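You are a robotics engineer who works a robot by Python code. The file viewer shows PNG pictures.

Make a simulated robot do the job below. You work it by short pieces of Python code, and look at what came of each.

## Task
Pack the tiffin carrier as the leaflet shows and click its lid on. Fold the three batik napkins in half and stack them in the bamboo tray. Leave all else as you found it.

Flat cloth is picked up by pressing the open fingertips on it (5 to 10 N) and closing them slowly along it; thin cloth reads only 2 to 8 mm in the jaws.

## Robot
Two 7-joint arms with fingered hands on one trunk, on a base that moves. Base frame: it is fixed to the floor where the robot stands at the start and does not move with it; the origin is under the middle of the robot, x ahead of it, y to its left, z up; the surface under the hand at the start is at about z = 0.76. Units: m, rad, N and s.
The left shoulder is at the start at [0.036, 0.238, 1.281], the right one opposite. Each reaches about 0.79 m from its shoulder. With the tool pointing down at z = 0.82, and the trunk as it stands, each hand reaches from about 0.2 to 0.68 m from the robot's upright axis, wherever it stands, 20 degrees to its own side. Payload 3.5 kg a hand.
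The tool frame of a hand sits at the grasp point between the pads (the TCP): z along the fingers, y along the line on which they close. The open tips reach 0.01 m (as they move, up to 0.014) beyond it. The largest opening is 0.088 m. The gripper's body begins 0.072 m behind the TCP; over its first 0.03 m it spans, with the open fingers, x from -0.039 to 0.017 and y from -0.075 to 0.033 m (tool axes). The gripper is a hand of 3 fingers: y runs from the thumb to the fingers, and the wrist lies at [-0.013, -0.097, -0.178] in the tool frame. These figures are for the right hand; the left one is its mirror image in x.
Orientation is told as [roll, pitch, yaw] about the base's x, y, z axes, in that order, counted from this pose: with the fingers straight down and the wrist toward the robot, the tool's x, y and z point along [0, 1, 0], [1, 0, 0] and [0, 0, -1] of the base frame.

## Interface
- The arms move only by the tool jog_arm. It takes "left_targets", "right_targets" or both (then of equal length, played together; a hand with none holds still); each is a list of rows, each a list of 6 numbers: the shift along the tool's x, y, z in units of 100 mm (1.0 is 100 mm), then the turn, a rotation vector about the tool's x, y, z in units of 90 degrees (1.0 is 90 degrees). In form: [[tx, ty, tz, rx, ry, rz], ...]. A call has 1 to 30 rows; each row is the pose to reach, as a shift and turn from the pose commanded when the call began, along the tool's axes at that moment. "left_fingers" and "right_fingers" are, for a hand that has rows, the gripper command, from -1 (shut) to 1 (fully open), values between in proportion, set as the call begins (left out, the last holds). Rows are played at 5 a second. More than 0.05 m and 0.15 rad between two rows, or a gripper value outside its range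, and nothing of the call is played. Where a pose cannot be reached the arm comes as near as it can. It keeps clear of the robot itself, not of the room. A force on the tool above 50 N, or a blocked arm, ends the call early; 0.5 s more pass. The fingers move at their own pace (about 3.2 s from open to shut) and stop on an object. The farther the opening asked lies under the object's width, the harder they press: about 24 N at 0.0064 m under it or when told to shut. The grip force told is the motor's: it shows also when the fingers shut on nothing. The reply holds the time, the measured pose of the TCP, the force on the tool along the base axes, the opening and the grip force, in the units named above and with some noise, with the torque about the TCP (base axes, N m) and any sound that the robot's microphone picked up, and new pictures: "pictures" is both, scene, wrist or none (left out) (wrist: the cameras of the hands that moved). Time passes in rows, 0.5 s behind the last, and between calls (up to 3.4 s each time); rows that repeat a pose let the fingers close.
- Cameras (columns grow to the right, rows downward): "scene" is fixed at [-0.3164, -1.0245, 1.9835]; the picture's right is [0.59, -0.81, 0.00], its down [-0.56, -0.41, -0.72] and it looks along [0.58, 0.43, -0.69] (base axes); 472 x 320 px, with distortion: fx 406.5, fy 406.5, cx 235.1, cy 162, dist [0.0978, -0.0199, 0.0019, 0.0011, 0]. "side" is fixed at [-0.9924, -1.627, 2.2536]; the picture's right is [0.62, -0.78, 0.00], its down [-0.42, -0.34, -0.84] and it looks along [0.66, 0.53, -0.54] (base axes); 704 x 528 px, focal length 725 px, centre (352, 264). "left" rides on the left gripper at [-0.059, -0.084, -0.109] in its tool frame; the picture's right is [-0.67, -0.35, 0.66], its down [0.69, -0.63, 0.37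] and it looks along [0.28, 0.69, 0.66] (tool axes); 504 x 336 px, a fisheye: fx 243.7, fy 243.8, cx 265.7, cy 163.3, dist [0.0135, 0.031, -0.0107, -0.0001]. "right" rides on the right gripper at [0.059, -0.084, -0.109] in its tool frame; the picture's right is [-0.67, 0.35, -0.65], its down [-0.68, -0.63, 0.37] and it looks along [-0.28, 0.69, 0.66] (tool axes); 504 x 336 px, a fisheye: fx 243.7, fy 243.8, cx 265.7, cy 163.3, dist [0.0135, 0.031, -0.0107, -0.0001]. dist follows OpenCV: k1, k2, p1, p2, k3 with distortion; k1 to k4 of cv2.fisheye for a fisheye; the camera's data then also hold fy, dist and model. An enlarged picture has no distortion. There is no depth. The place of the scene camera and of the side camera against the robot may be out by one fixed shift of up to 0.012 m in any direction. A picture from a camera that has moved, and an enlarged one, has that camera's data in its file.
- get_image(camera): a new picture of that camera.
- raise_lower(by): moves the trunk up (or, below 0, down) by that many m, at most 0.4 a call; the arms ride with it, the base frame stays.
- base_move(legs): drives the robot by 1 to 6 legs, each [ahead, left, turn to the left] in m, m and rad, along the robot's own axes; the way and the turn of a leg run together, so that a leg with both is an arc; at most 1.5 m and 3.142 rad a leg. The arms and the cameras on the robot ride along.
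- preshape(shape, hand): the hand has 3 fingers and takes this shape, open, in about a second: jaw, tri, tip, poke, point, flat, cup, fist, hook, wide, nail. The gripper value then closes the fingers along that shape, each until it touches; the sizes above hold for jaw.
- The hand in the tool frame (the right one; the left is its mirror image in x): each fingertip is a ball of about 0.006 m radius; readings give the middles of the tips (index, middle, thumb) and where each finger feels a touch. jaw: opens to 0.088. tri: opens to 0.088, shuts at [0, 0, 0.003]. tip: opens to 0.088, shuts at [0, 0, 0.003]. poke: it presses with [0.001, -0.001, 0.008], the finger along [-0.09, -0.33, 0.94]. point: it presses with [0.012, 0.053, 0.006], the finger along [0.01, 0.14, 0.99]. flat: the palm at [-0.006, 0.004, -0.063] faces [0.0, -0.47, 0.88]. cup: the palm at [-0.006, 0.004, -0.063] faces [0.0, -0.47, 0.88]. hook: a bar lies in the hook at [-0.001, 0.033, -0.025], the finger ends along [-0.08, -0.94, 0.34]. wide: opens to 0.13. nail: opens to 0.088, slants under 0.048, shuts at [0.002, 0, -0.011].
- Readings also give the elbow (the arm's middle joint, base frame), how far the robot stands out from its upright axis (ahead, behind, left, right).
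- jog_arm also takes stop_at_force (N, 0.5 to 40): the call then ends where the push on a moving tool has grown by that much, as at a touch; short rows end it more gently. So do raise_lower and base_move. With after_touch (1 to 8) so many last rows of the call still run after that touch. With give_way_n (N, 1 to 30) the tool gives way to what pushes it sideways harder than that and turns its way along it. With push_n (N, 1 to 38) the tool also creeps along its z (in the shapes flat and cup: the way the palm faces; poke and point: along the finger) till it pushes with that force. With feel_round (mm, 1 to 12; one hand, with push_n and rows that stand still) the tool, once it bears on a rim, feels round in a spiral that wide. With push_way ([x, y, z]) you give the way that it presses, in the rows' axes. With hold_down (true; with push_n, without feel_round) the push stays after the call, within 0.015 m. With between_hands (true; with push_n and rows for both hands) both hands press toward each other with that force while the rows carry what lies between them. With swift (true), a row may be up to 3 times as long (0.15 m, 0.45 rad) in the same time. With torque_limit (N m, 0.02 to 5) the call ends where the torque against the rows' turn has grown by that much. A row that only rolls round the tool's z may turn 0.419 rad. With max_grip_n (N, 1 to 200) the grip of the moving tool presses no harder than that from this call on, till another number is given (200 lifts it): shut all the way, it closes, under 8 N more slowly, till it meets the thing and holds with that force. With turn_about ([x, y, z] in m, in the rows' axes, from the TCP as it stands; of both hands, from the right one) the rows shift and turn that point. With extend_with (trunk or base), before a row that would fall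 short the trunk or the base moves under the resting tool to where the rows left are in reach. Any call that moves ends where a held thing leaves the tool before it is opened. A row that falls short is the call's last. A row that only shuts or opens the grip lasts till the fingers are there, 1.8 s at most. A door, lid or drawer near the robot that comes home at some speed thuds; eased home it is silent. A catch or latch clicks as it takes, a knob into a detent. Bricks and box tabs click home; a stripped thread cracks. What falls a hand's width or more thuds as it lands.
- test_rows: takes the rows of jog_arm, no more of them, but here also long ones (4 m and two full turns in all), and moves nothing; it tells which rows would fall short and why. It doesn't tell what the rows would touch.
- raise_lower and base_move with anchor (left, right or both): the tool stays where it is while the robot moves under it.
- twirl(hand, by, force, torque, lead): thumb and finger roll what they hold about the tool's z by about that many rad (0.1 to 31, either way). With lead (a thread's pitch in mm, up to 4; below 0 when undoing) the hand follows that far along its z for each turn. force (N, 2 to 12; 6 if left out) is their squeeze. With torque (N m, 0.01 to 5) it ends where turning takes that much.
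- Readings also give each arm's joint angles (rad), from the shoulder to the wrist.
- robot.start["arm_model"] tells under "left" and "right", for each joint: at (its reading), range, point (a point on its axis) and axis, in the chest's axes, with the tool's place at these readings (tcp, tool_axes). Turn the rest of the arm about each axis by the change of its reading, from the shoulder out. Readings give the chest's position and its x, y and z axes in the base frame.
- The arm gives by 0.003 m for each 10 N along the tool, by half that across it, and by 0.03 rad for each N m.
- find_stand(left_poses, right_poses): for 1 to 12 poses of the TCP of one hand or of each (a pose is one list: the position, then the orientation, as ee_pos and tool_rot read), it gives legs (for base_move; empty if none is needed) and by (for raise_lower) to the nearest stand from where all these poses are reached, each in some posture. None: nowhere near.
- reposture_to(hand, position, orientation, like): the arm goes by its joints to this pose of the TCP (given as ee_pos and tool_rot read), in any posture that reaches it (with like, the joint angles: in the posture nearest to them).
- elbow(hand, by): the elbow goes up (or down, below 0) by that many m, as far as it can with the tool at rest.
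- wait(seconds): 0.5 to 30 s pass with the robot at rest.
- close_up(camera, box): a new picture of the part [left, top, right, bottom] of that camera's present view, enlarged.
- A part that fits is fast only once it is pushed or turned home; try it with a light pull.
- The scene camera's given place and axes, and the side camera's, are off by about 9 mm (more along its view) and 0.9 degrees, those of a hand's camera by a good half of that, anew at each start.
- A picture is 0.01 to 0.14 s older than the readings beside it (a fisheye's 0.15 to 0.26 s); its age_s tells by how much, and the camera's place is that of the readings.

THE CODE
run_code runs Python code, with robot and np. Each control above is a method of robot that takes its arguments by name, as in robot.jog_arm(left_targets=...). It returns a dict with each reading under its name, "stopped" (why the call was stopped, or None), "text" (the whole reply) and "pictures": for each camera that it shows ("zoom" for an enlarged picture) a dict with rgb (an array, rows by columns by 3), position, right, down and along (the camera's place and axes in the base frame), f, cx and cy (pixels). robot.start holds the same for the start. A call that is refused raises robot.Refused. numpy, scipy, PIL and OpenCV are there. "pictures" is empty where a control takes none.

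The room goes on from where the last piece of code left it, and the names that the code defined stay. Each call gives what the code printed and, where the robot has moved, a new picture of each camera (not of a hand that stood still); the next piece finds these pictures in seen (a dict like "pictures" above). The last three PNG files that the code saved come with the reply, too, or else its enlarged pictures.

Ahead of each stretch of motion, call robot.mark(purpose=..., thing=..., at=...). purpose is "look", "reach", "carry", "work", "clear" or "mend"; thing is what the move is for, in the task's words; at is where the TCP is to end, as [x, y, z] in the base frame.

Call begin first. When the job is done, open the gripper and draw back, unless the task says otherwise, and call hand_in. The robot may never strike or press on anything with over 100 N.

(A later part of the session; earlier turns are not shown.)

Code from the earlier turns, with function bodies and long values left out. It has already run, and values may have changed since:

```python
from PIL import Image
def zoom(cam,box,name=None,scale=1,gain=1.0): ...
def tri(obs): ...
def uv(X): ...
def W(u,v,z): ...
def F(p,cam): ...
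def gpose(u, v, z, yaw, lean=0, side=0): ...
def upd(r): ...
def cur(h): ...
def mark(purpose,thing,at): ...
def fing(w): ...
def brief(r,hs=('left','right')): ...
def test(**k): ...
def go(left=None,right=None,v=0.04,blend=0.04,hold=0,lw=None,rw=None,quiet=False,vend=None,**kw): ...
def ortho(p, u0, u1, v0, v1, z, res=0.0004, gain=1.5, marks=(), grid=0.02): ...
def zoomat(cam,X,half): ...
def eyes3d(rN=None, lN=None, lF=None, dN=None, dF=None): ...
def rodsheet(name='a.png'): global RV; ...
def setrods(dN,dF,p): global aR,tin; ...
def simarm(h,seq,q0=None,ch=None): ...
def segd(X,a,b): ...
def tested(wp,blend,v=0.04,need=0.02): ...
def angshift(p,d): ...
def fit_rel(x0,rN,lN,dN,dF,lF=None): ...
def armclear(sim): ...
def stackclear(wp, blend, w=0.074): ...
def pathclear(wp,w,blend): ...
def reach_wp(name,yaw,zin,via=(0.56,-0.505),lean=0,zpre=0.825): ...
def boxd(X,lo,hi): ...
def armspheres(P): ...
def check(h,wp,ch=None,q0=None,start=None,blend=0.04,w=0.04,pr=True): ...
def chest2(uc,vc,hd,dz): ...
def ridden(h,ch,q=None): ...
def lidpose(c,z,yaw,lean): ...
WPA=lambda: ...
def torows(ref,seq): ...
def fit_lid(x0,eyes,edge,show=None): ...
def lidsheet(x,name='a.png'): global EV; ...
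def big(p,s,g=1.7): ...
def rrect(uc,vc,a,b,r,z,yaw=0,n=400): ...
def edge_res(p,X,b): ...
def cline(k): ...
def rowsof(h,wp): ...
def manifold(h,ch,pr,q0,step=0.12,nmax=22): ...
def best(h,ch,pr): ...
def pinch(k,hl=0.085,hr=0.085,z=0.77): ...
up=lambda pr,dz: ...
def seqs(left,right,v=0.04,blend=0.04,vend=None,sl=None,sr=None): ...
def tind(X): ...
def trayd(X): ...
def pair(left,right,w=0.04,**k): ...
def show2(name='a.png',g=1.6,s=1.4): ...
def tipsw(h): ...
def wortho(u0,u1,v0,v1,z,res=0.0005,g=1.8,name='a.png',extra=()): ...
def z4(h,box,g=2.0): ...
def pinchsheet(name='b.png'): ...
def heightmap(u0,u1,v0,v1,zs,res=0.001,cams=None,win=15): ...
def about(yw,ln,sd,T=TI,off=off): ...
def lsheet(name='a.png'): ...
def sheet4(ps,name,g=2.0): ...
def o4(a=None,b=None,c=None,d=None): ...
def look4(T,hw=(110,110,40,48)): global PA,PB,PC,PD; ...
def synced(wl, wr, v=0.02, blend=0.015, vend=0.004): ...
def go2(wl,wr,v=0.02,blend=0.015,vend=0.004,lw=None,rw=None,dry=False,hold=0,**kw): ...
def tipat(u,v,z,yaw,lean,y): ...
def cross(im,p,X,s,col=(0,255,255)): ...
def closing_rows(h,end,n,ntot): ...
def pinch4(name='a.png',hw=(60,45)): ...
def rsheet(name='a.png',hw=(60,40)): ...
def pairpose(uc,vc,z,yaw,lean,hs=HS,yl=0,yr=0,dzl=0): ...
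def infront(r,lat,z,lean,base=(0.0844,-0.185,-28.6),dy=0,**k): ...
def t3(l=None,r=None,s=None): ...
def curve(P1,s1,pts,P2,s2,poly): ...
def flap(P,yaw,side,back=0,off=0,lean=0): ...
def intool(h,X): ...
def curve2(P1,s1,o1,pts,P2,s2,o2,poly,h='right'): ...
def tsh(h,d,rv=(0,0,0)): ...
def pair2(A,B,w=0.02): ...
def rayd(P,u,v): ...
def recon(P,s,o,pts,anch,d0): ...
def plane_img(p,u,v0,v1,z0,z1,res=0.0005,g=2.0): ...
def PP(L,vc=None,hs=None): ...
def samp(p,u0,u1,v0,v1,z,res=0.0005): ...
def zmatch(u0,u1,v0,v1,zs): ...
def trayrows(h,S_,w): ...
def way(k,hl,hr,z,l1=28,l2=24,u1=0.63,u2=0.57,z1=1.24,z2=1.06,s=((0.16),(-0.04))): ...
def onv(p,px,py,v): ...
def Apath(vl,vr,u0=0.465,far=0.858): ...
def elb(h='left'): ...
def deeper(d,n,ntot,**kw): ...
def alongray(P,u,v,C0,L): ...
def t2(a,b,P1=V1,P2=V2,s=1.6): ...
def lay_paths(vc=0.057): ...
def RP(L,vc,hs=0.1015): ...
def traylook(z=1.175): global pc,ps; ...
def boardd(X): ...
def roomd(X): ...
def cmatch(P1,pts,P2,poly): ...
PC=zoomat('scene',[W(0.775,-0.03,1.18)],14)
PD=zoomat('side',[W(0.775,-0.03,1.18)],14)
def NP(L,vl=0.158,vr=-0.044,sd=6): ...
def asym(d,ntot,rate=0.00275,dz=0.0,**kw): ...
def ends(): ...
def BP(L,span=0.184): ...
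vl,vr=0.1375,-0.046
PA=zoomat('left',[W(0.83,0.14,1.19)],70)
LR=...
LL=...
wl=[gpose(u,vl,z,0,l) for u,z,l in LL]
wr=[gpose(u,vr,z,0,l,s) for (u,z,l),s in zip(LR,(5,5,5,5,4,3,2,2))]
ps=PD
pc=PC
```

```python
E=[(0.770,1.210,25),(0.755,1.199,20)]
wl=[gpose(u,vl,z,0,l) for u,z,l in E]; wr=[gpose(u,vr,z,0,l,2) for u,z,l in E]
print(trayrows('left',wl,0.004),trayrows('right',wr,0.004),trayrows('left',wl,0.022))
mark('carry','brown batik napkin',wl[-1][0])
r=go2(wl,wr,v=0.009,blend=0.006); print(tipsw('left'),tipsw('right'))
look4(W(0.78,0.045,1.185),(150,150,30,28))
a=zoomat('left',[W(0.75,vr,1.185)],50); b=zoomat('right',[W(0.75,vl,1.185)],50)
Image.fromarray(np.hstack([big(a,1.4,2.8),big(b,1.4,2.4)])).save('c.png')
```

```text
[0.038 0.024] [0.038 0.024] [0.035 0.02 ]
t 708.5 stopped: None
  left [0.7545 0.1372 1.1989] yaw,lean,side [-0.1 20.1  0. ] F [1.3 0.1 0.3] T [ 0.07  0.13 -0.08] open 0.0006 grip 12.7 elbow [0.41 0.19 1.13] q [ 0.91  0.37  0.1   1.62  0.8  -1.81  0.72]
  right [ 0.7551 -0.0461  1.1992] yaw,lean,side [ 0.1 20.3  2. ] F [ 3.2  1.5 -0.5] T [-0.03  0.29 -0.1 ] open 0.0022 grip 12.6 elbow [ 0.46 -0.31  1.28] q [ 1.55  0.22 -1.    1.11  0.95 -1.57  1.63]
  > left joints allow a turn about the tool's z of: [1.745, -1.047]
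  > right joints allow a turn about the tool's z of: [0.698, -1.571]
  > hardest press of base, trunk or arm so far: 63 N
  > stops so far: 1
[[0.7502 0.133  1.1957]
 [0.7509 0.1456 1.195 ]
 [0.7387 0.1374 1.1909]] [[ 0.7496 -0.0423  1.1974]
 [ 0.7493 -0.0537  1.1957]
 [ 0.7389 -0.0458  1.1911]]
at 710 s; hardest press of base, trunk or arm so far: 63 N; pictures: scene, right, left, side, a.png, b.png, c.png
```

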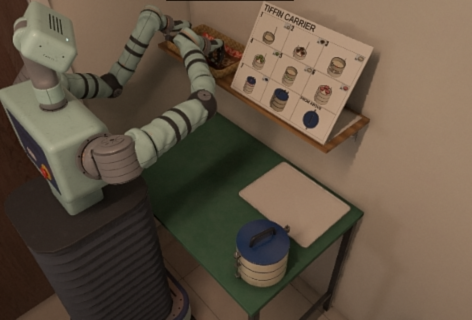

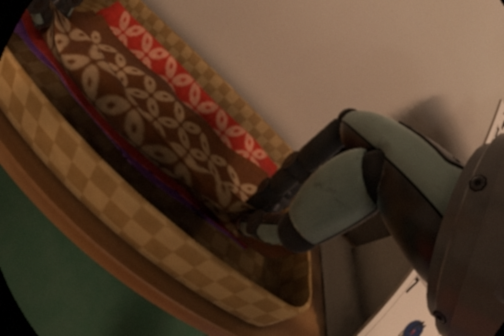

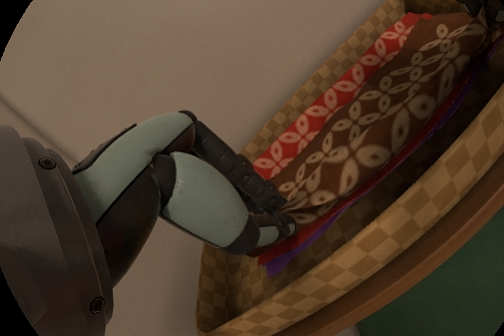

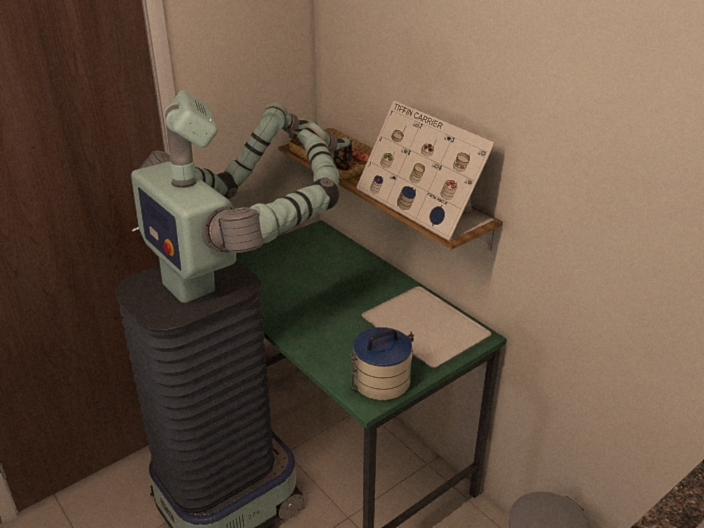

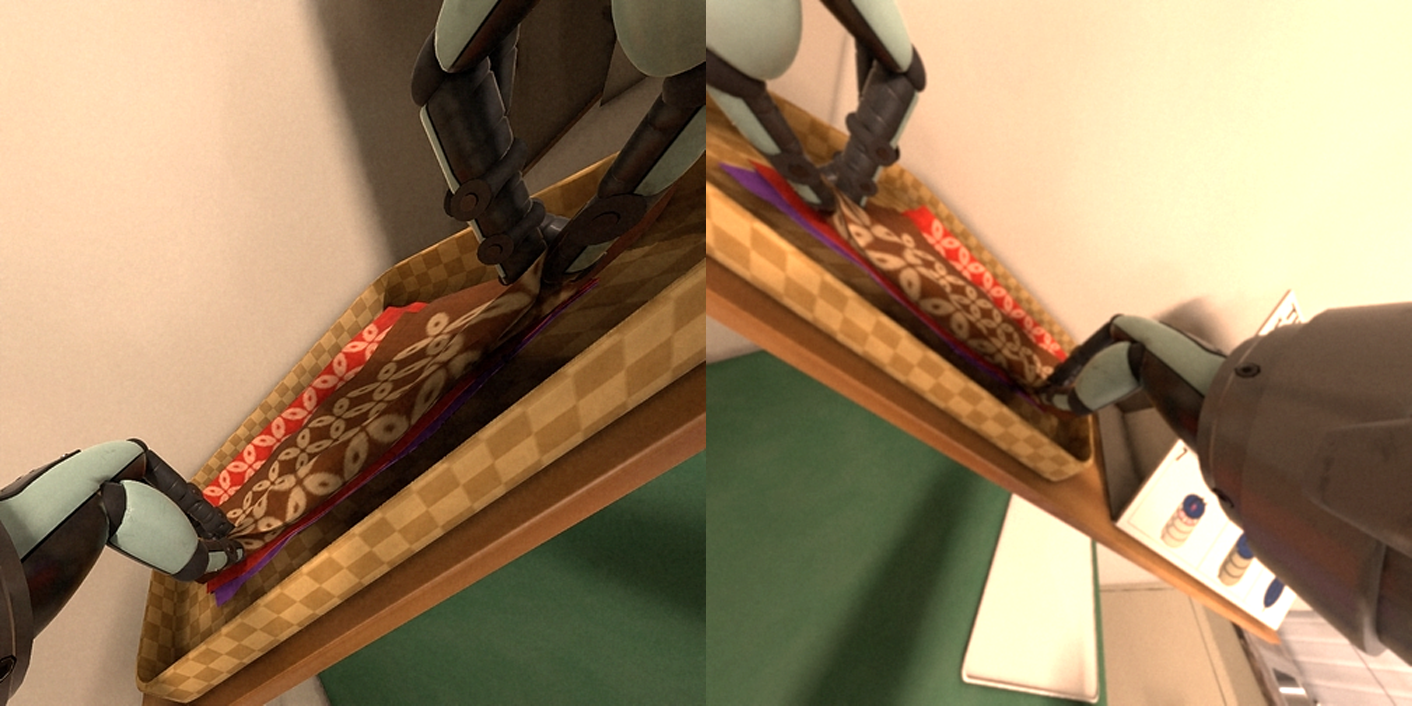

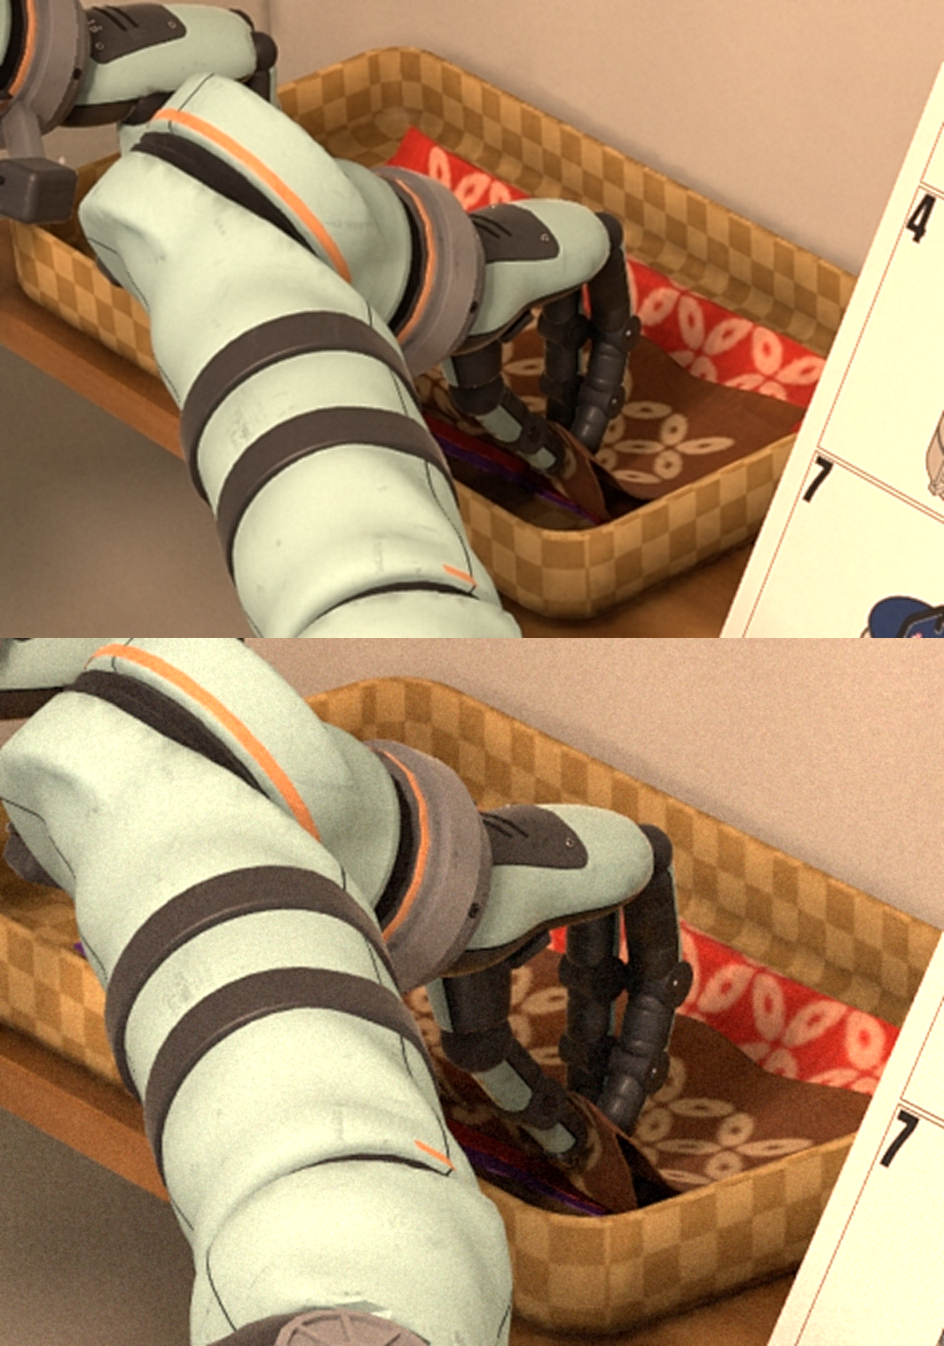

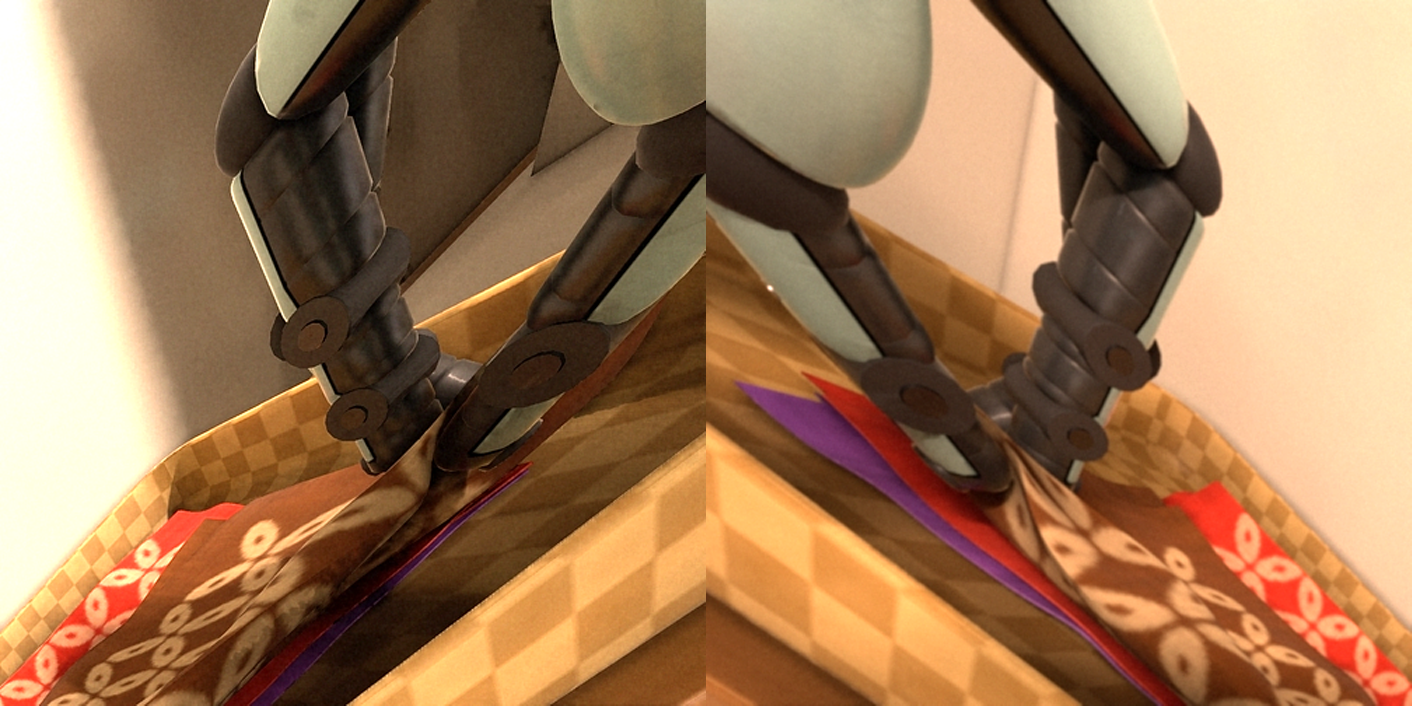

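```python
E=[(0.750,1.192,15),(0.746,1.188,13)]
wl=[gpose(u,vl,z,0,l) for u,z,l in E]; wr=[gpose(u,vr,z,0,l,2) for u,z,l in E]
Rl=[(0.746,1.188,13),(0.745,1.188,13),(0.742,1.190,12),(0.738,1.195,11),(0.734,1.203,11),(0.730,1.214,12),(0.726,1.228,13),(0.722,1.243,15),(0.719,1.255,17),(0.717,1.262,18)]
SL=[gpose(u,vl,z,0,l) for u,z,l in Rl]; SR=[gpose(u,vr,z,0,l,2) for u,z,l in Rl]
print(trayrows('left',wl,0.004),trayrows('right',wr,0.004)); print(trayrows('left',SL,0.022),trayrows('right',SR,0.022))
```

```text
[0.019 0.015] [0.018 0.014]
[0.01  0.01  0.008 0.009 0.01  0.012 0.022 0.035 0.046 0.053] [0.01  0.009 0.007 0.008 0.009 0.012 0.022 0.035 0.046 0.053]
at 710 s; hardest press of base, trunk or arm so far: 63 N; pictures: none, as the robot has not moved
```

```python
mark('carry','brown batik napkin',wl[-1][0])
r=go2(wl,wr,v=0.006,blend=0.003)
mark('clear','brown batik napkin',SL[-1][0])
r=upd(robot.jog_arm(left_targets=torows(cur('left'),[SL[0]]+SL),right_targets=torows(cur('right'),[SR[0]]+SR),left_fingers=fing(0.022),right_fingers=fing(0.022))); brief(r)
look4(W(0.78,0.045,1.18),(140,140,30,28))
ps=F(zoom('side',[300,115,385,185]),'side')
wortho(0.68,0.90,-0.12,0.23,1.178,name='c.png')
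```

```text
t 712.5 stopped: None
  left [0.7467 0.1372 1.1887] yaw,lean,side [-0.1 13.2  0.1] F [0.2 1.  1.4] T [-0.18  0.19 -0.11] open 0.0006 grip 11.7 elbow [0.41 0.18 1.13] q [ 0.95  0.36  0.12  1.57  0.87 -1.97  0.77]
  right [ 0.7457 -0.0459  1.188 ] yaw,lean,side [ 0.1 12.8  1.8] F [0.5 0.4 0.5] T [-0.1   0.21 -0.06] open 0.0022 grip 12.1 elbow [ 0.45 -0.3   1.28] q [ 1.56  0.19 -0.95  1.04  1.07 -1.62  1.58]
  > left joints allow a turn about the tool's z of: [1.571, -1.047]
  > right joints allow a turn about the tool's z of: [0.524, -1.396]
  > hardest press of base, trunk or arm so far: 63 N
  > stops so far: 1
t 715.1 stopped: None
  left [0.7172 0.1382 1.2613] yaw,lean,side [ 0.1 17.9  0.1] F [-0.4  0.5  0.1] T [-0.08 -0.18 -0.17] open 0.0227 grip 0.0 elbow [0.42 0.17 1.15] q [ 1.03  0.35  0.2   1.72  0.98 -2.2   0.87]
  right [ 0.7172 -0.0466  1.2623] yaw,lean,side [-0.1 17.8  2.1] F [ 0.5  0.9 -1.5] T [-0.21 -0.13 -0.18] open 0.0204 grip 0.1 elbow [ 0.46 -0.32  1.31] q [ 1.63  0.26 -0.91  1.23  1.15 -1.82  1.71]
  > left joints allow a turn about the tool's z of: [2.094, -1.047]
  > right joints allow a turn about the tool's z of: [0.873, -1.745]
  > hardest press of base, trunk or arm so far: 63 N
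  > stops so far: 1
at 715 s; hardest press of base, trunk or arm so far: 63 N; pictures: scene, right, left, side, a.png, b.png, c.png
```

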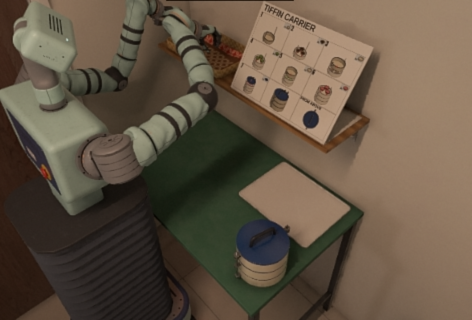

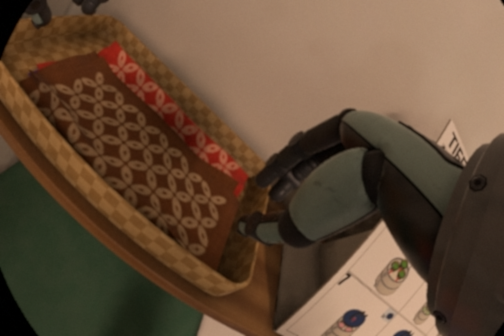

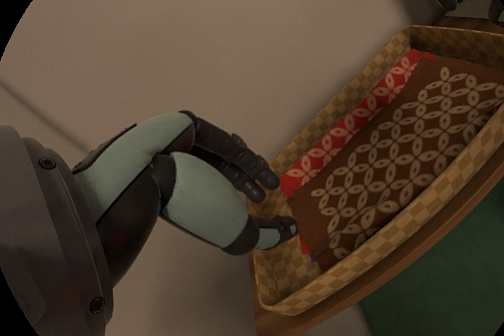

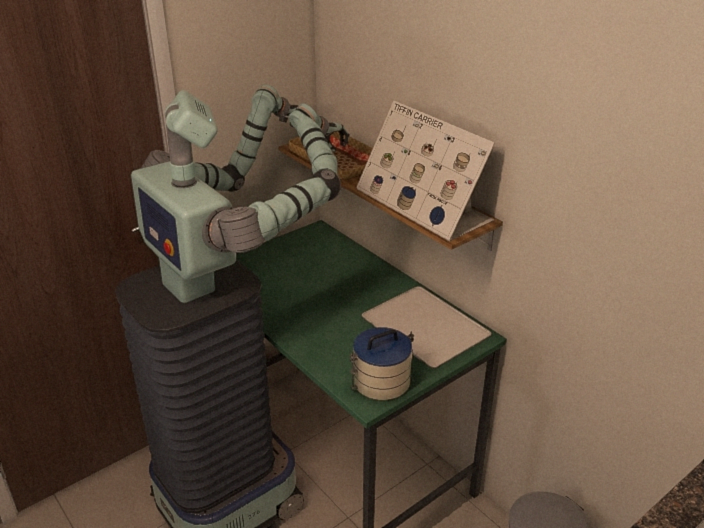

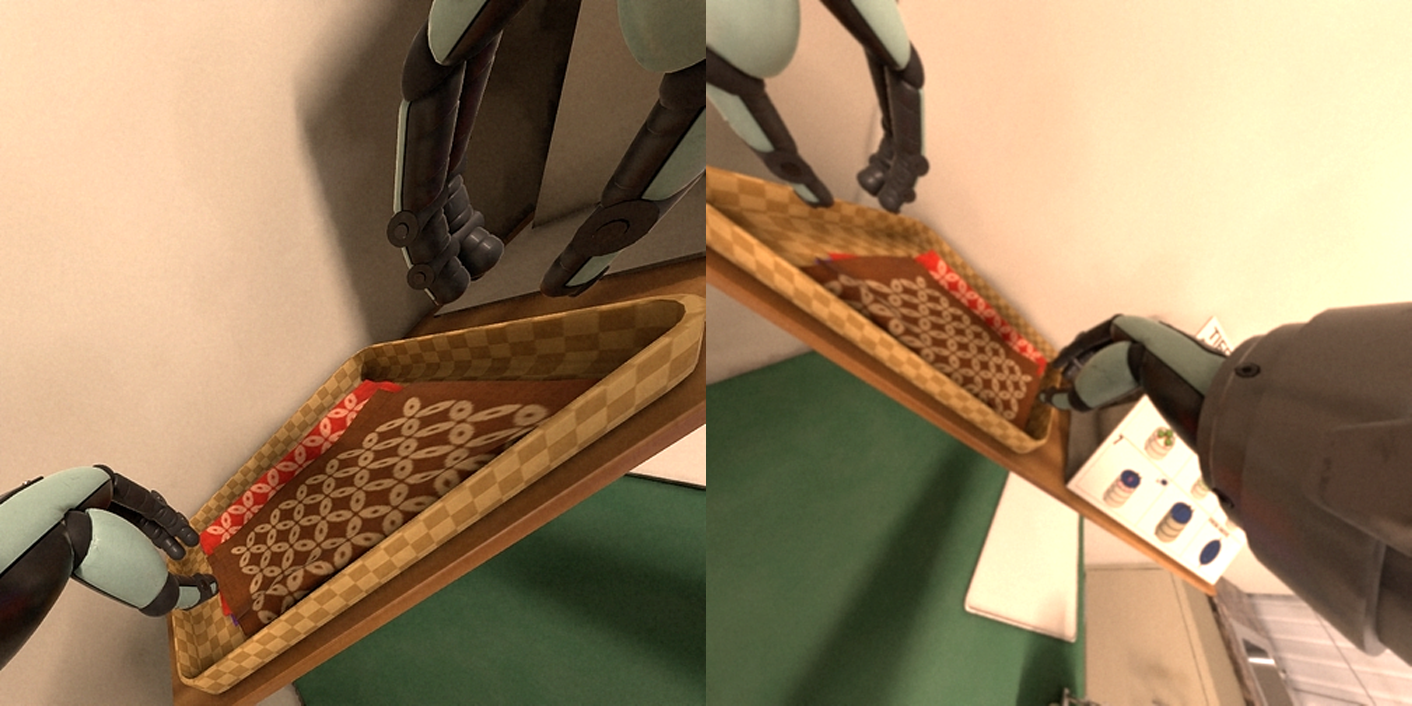

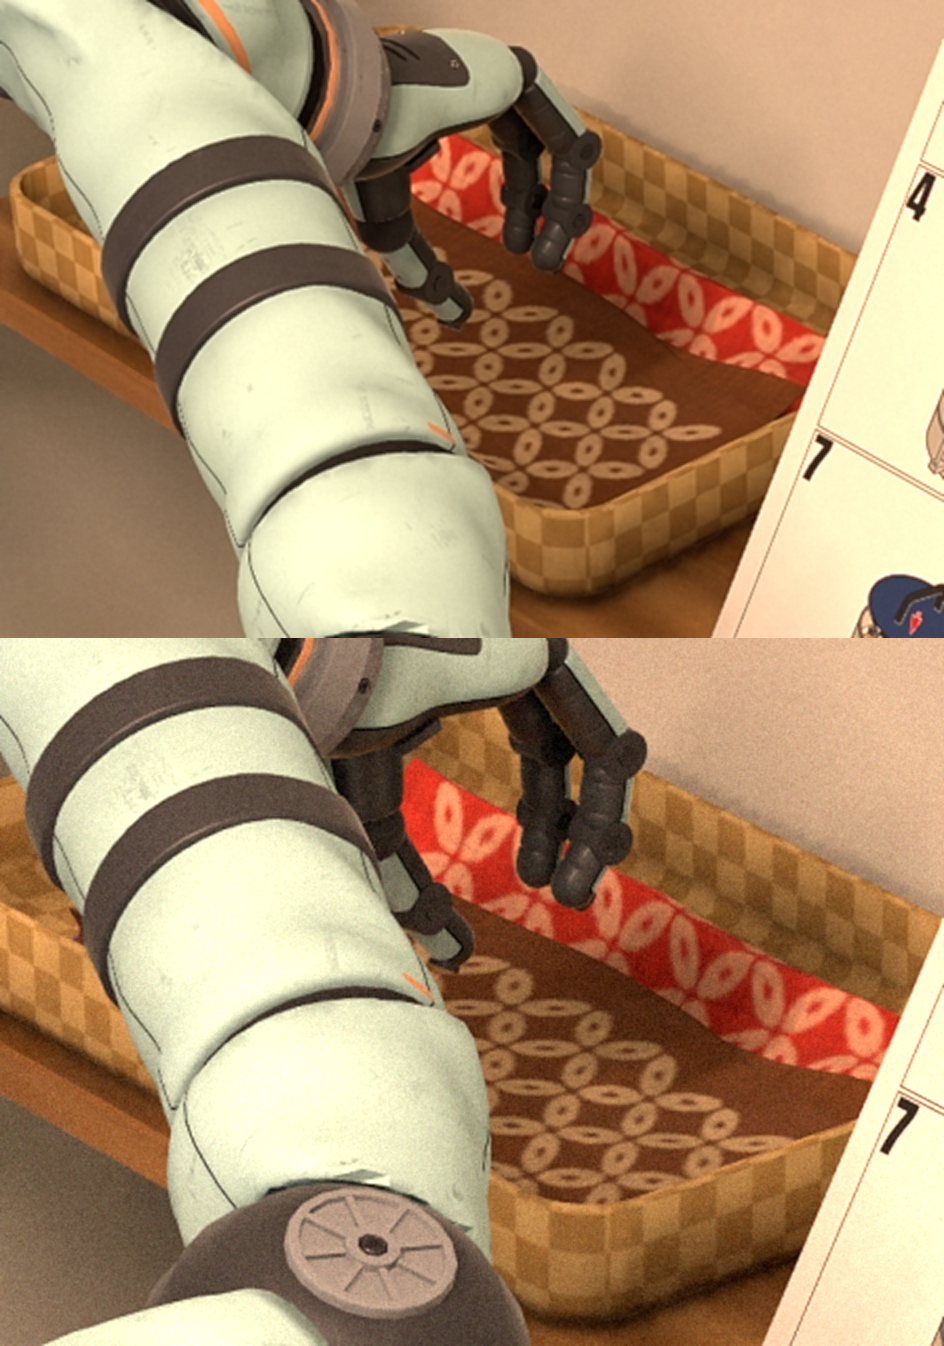

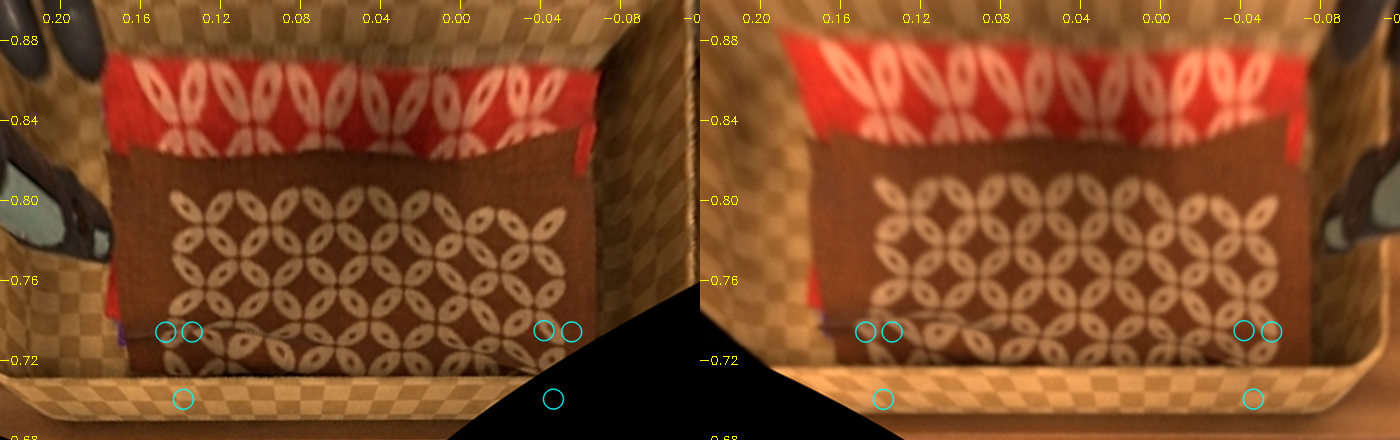

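```python
PA=zoomat('left',[W(0.80,-0.05,1.175)],40); PB=zoomat('right',[W(0.80,-0.05,1.175)],55)
Image.fromarray(np.hstack([big(PA,1.4,2.8),big(PB,1.4,2.6)])).save('a.png')
PE=zoomat('left',[W(0.78,0.15,1.175)],60); PF=zoomat('right',[W(0.78,0.15,1.175)],50)
Image.fromarray(np.hstack([big(PE,1.4,2.8),big(PF,1.4,2.6)])).save('b.png')
PG=zoomat('left',[W(0.73,0.08,1.175)],100); PH=zoomat('right',[W(0.73,0.02,1.175)],100)
Image.fromarray(np.hstack([big(PG,1.4,2.8),big(PH,1.4,2.6)])).save('c.png')
```

```text
at 715 s; hardest press of base, trunk or arm so far: 63 N; pictures: a.png, b.png, c.png
```

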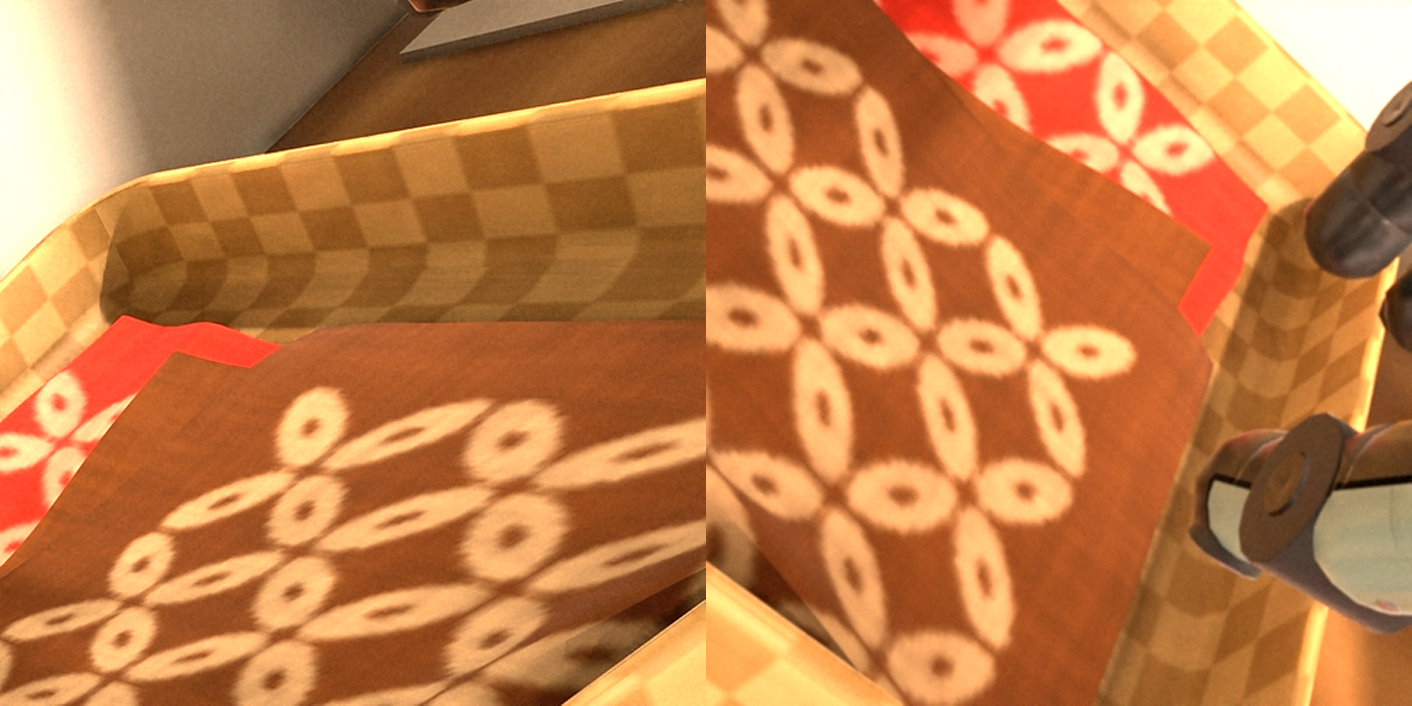

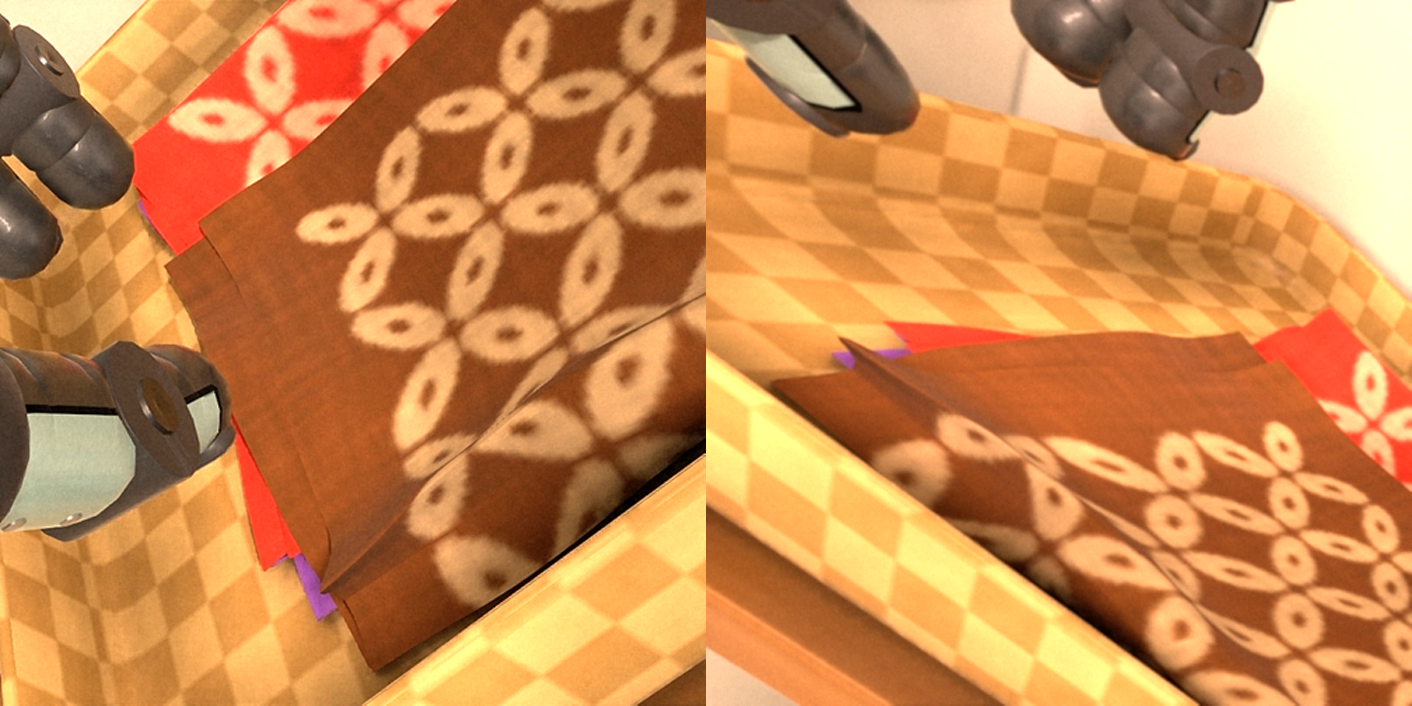

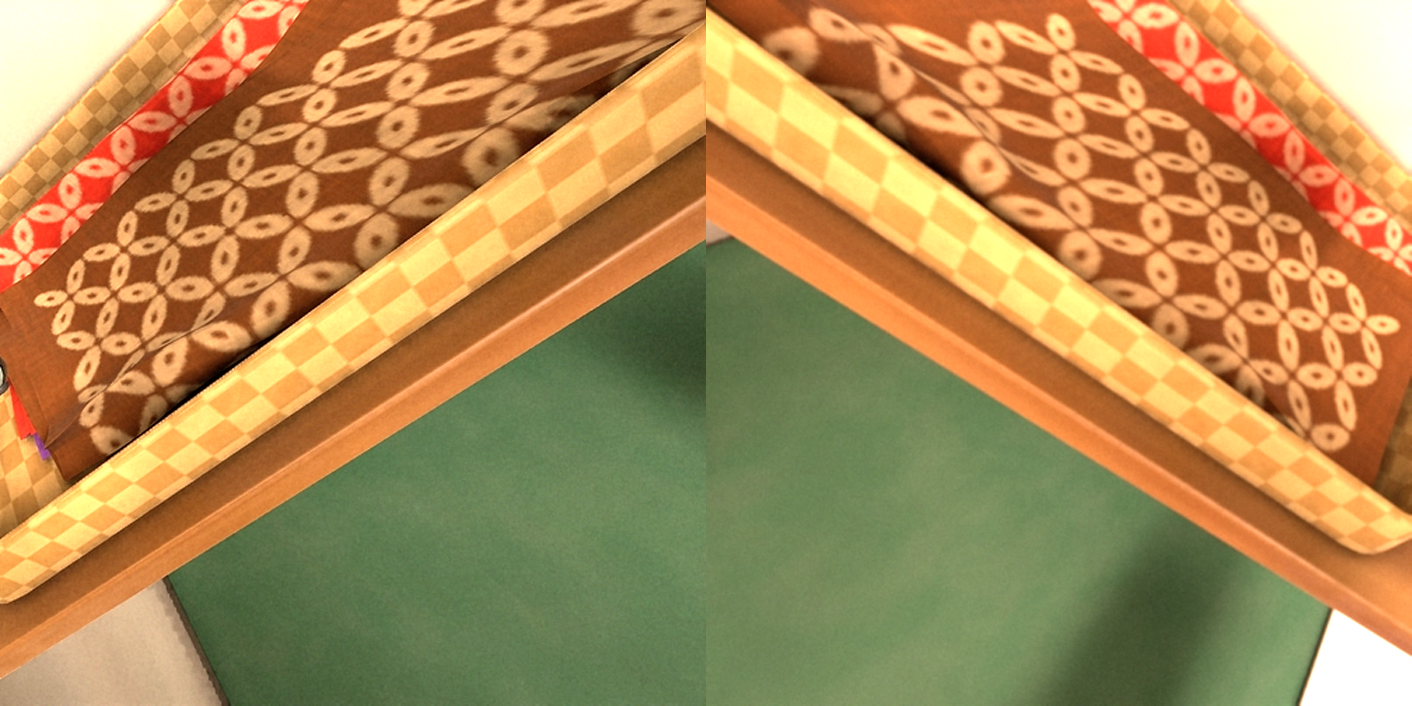

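```python
def t2_(P,a,Q,b):
    X,e=tri([(P,a[0]/1.4,a[1]/1.4),(Q,(b[0]-706)/1.4,b[1]/1.4)]); return uv(X).round(4),e
print('R bottom',t2_(PA,(174,351),PB,(1211,248)))
print('R top',t2_(PA,(335,324),PB,(1213,365)))
print('L top',t2_(PE,(198,219),PF,(1279,362)))
print('L bottom',t2_(PE,(165,267),PF,(1238,331)))
print('L crease',t2_(PE,(322,592),PF,(839,338)))
print('L fold',t2_(PE,(375,668),PF,(770,381)))
print('red far R',t2_(PA,(123,316),PB,(1267,209)))
print('red near L',t2_(PE,(262,570),PF,(888,323)), 'purple near L',t2_(PE,(317,618),PF,(832,353)))
```

```text
R bottom (array([ 0.8492, -0.0667,  1.1718]), [0.0017, 0.0017])
R top (array([ 0.8222, -0.0784,  1.1681]), [0.0025, 0.0025])
L top (array([0.8364, 0.1679, 1.1747]), [0.0016, 0.0016])
L bottom (array([0.8357, 0.1821, 1.1725]), [0.0024, 0.0024])
L crease (array([0.729 , 0.1659, 1.1835]), [0.0019, 0.0019])
L fold (array([0.7227, 0.169 , 1.1698]), [0.0017, 0.0017])
red far R (array([ 0.8738, -0.0752,  1.1737]), [0.0017, 0.0017])
red near L (array([0.7503, 0.1827, 1.1711]), [0.0021, 0.0021]) purple near L (array([0.7367, 0.1762, 1.1693]), [0.0018, 0.0018])
at 715 s; hardest press of base, trunk or arm so far: 63 N; pictures: none, as the robot has not moved
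```

```python
wl=[gpose(0.68,0.135,1.272,0,23),gpose(0.60,0.125,1.25,0,32)]
wr=[gpose(0.68,-0.06,1.272,0,23,2),gpose(0.58,-0.17,1.22,0,32,0)]
check('left',wl,w=0.088); check('right',wr,w=0.088); test(left=wl,right=wr,v=0.025)
```

```text
left arm {'frame': 0.08} hand {} err 0.0001 margin 0.16(j4) |q6|min 2.21 q [ 0.72  0.23  0.2   2.36  1.   -2.34  0.98] elbow [0.37 0.16 1.07]
right arm {} hand {} err 0.0001 margin 0.25(j4) |q6|min 1.84 q [ 1.29  0.66 -0.95  2.27  1.22 -2.41  2.31] elbow [ 0.44 -0.46  1.24]
11 rows; every row is in reach
left fingertips at the last pose, as now bent (base frame): [[0.627, -0.011, 1.257], [0.63, 0.003, 1.257], [0.599, 0.001, 1.239]]
right fingertips at the last pose, as now bent (base frame): [[0.549, -0.284, 1.226], [0.546, -0.298, 1.226], [0.519, -0.283, 1.207]]
at 715 s; hardest press of base, trunk or arm so far: 63 N; pictures: scene, side
```

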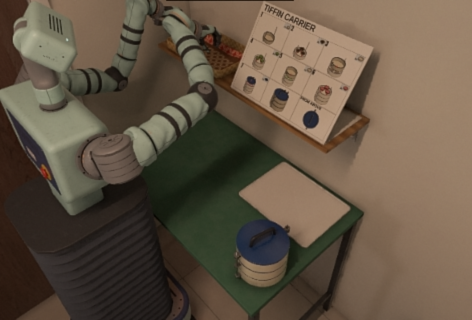

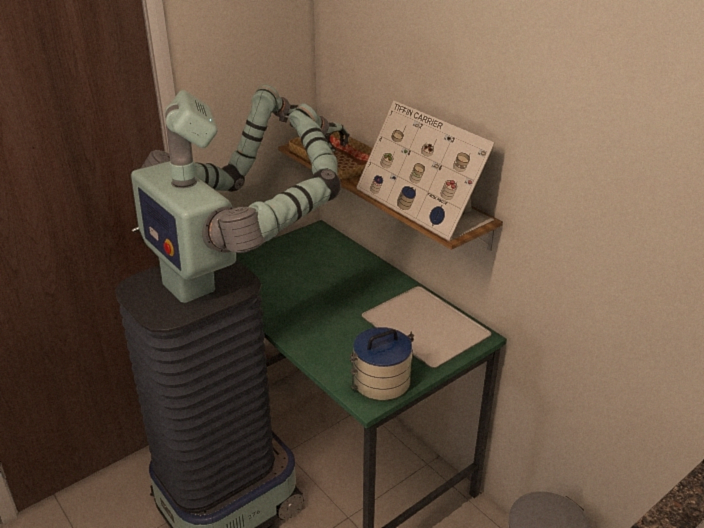

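```python
mark('clear','bamboo tray',wl[-1][0])
r=go(left=wl,right=wr,v=0.025,lw=0.088,rw=0.088,hold=1); elb()
traylook(1.175)
a=F(zoom('side',[335,305,435,415]),'side'); b=F(zoom('scene',[215,205,315,300]),'scene')
A_=big(a,1.2,1.8); B_=big(b,1.8,1.8); h=min(A_.shape[0],B_.shape[0])
Image.fromarray(np.hstack([A_[:h],B_[:h]])).save('a.png')
```

```text
t 718.5 stopped: None
  left [0.5996 0.1253 1.2505] yaw,lean,side [ 0.4 31.9 -0.5] F [-0.2  1.   0. ] T [-0.07 -0.07 -0.14] open 0.0853 grip 0.1 elbow [0.37 0.16 1.07] q [ 0.72  0.23  0.22  2.36  1.02 -2.35  0.98]
  right [ 0.5801 -0.1689  1.2192] yaw,lean,side [ 0.2 32.2  0. ] F [ 2.1  1.9 -1.3] T [-0.42  0.09 -0.16] open 0.083 grip 0.1 elbow [ 0.44 -0.46  1.24] q [ 1.29  0.64 -0.96  2.26  1.22 -2.43  2.31]
  > left joints allow a turn about the tool's z of: [5.236, -1.396]
  > right joints allow a turn about the tool's z of: [0.175, -5.76]
  > hardest press of base, trunk or arm so far: 63 N
  > stops so far: 1
left elbow [0.368 0.164 1.07 ] {'frame': 0.08}
at 718 s; hardest press of base, trunk or arm so far: 63 N; pictures: scene, right, left, side, b.png, c.png, a.png
```

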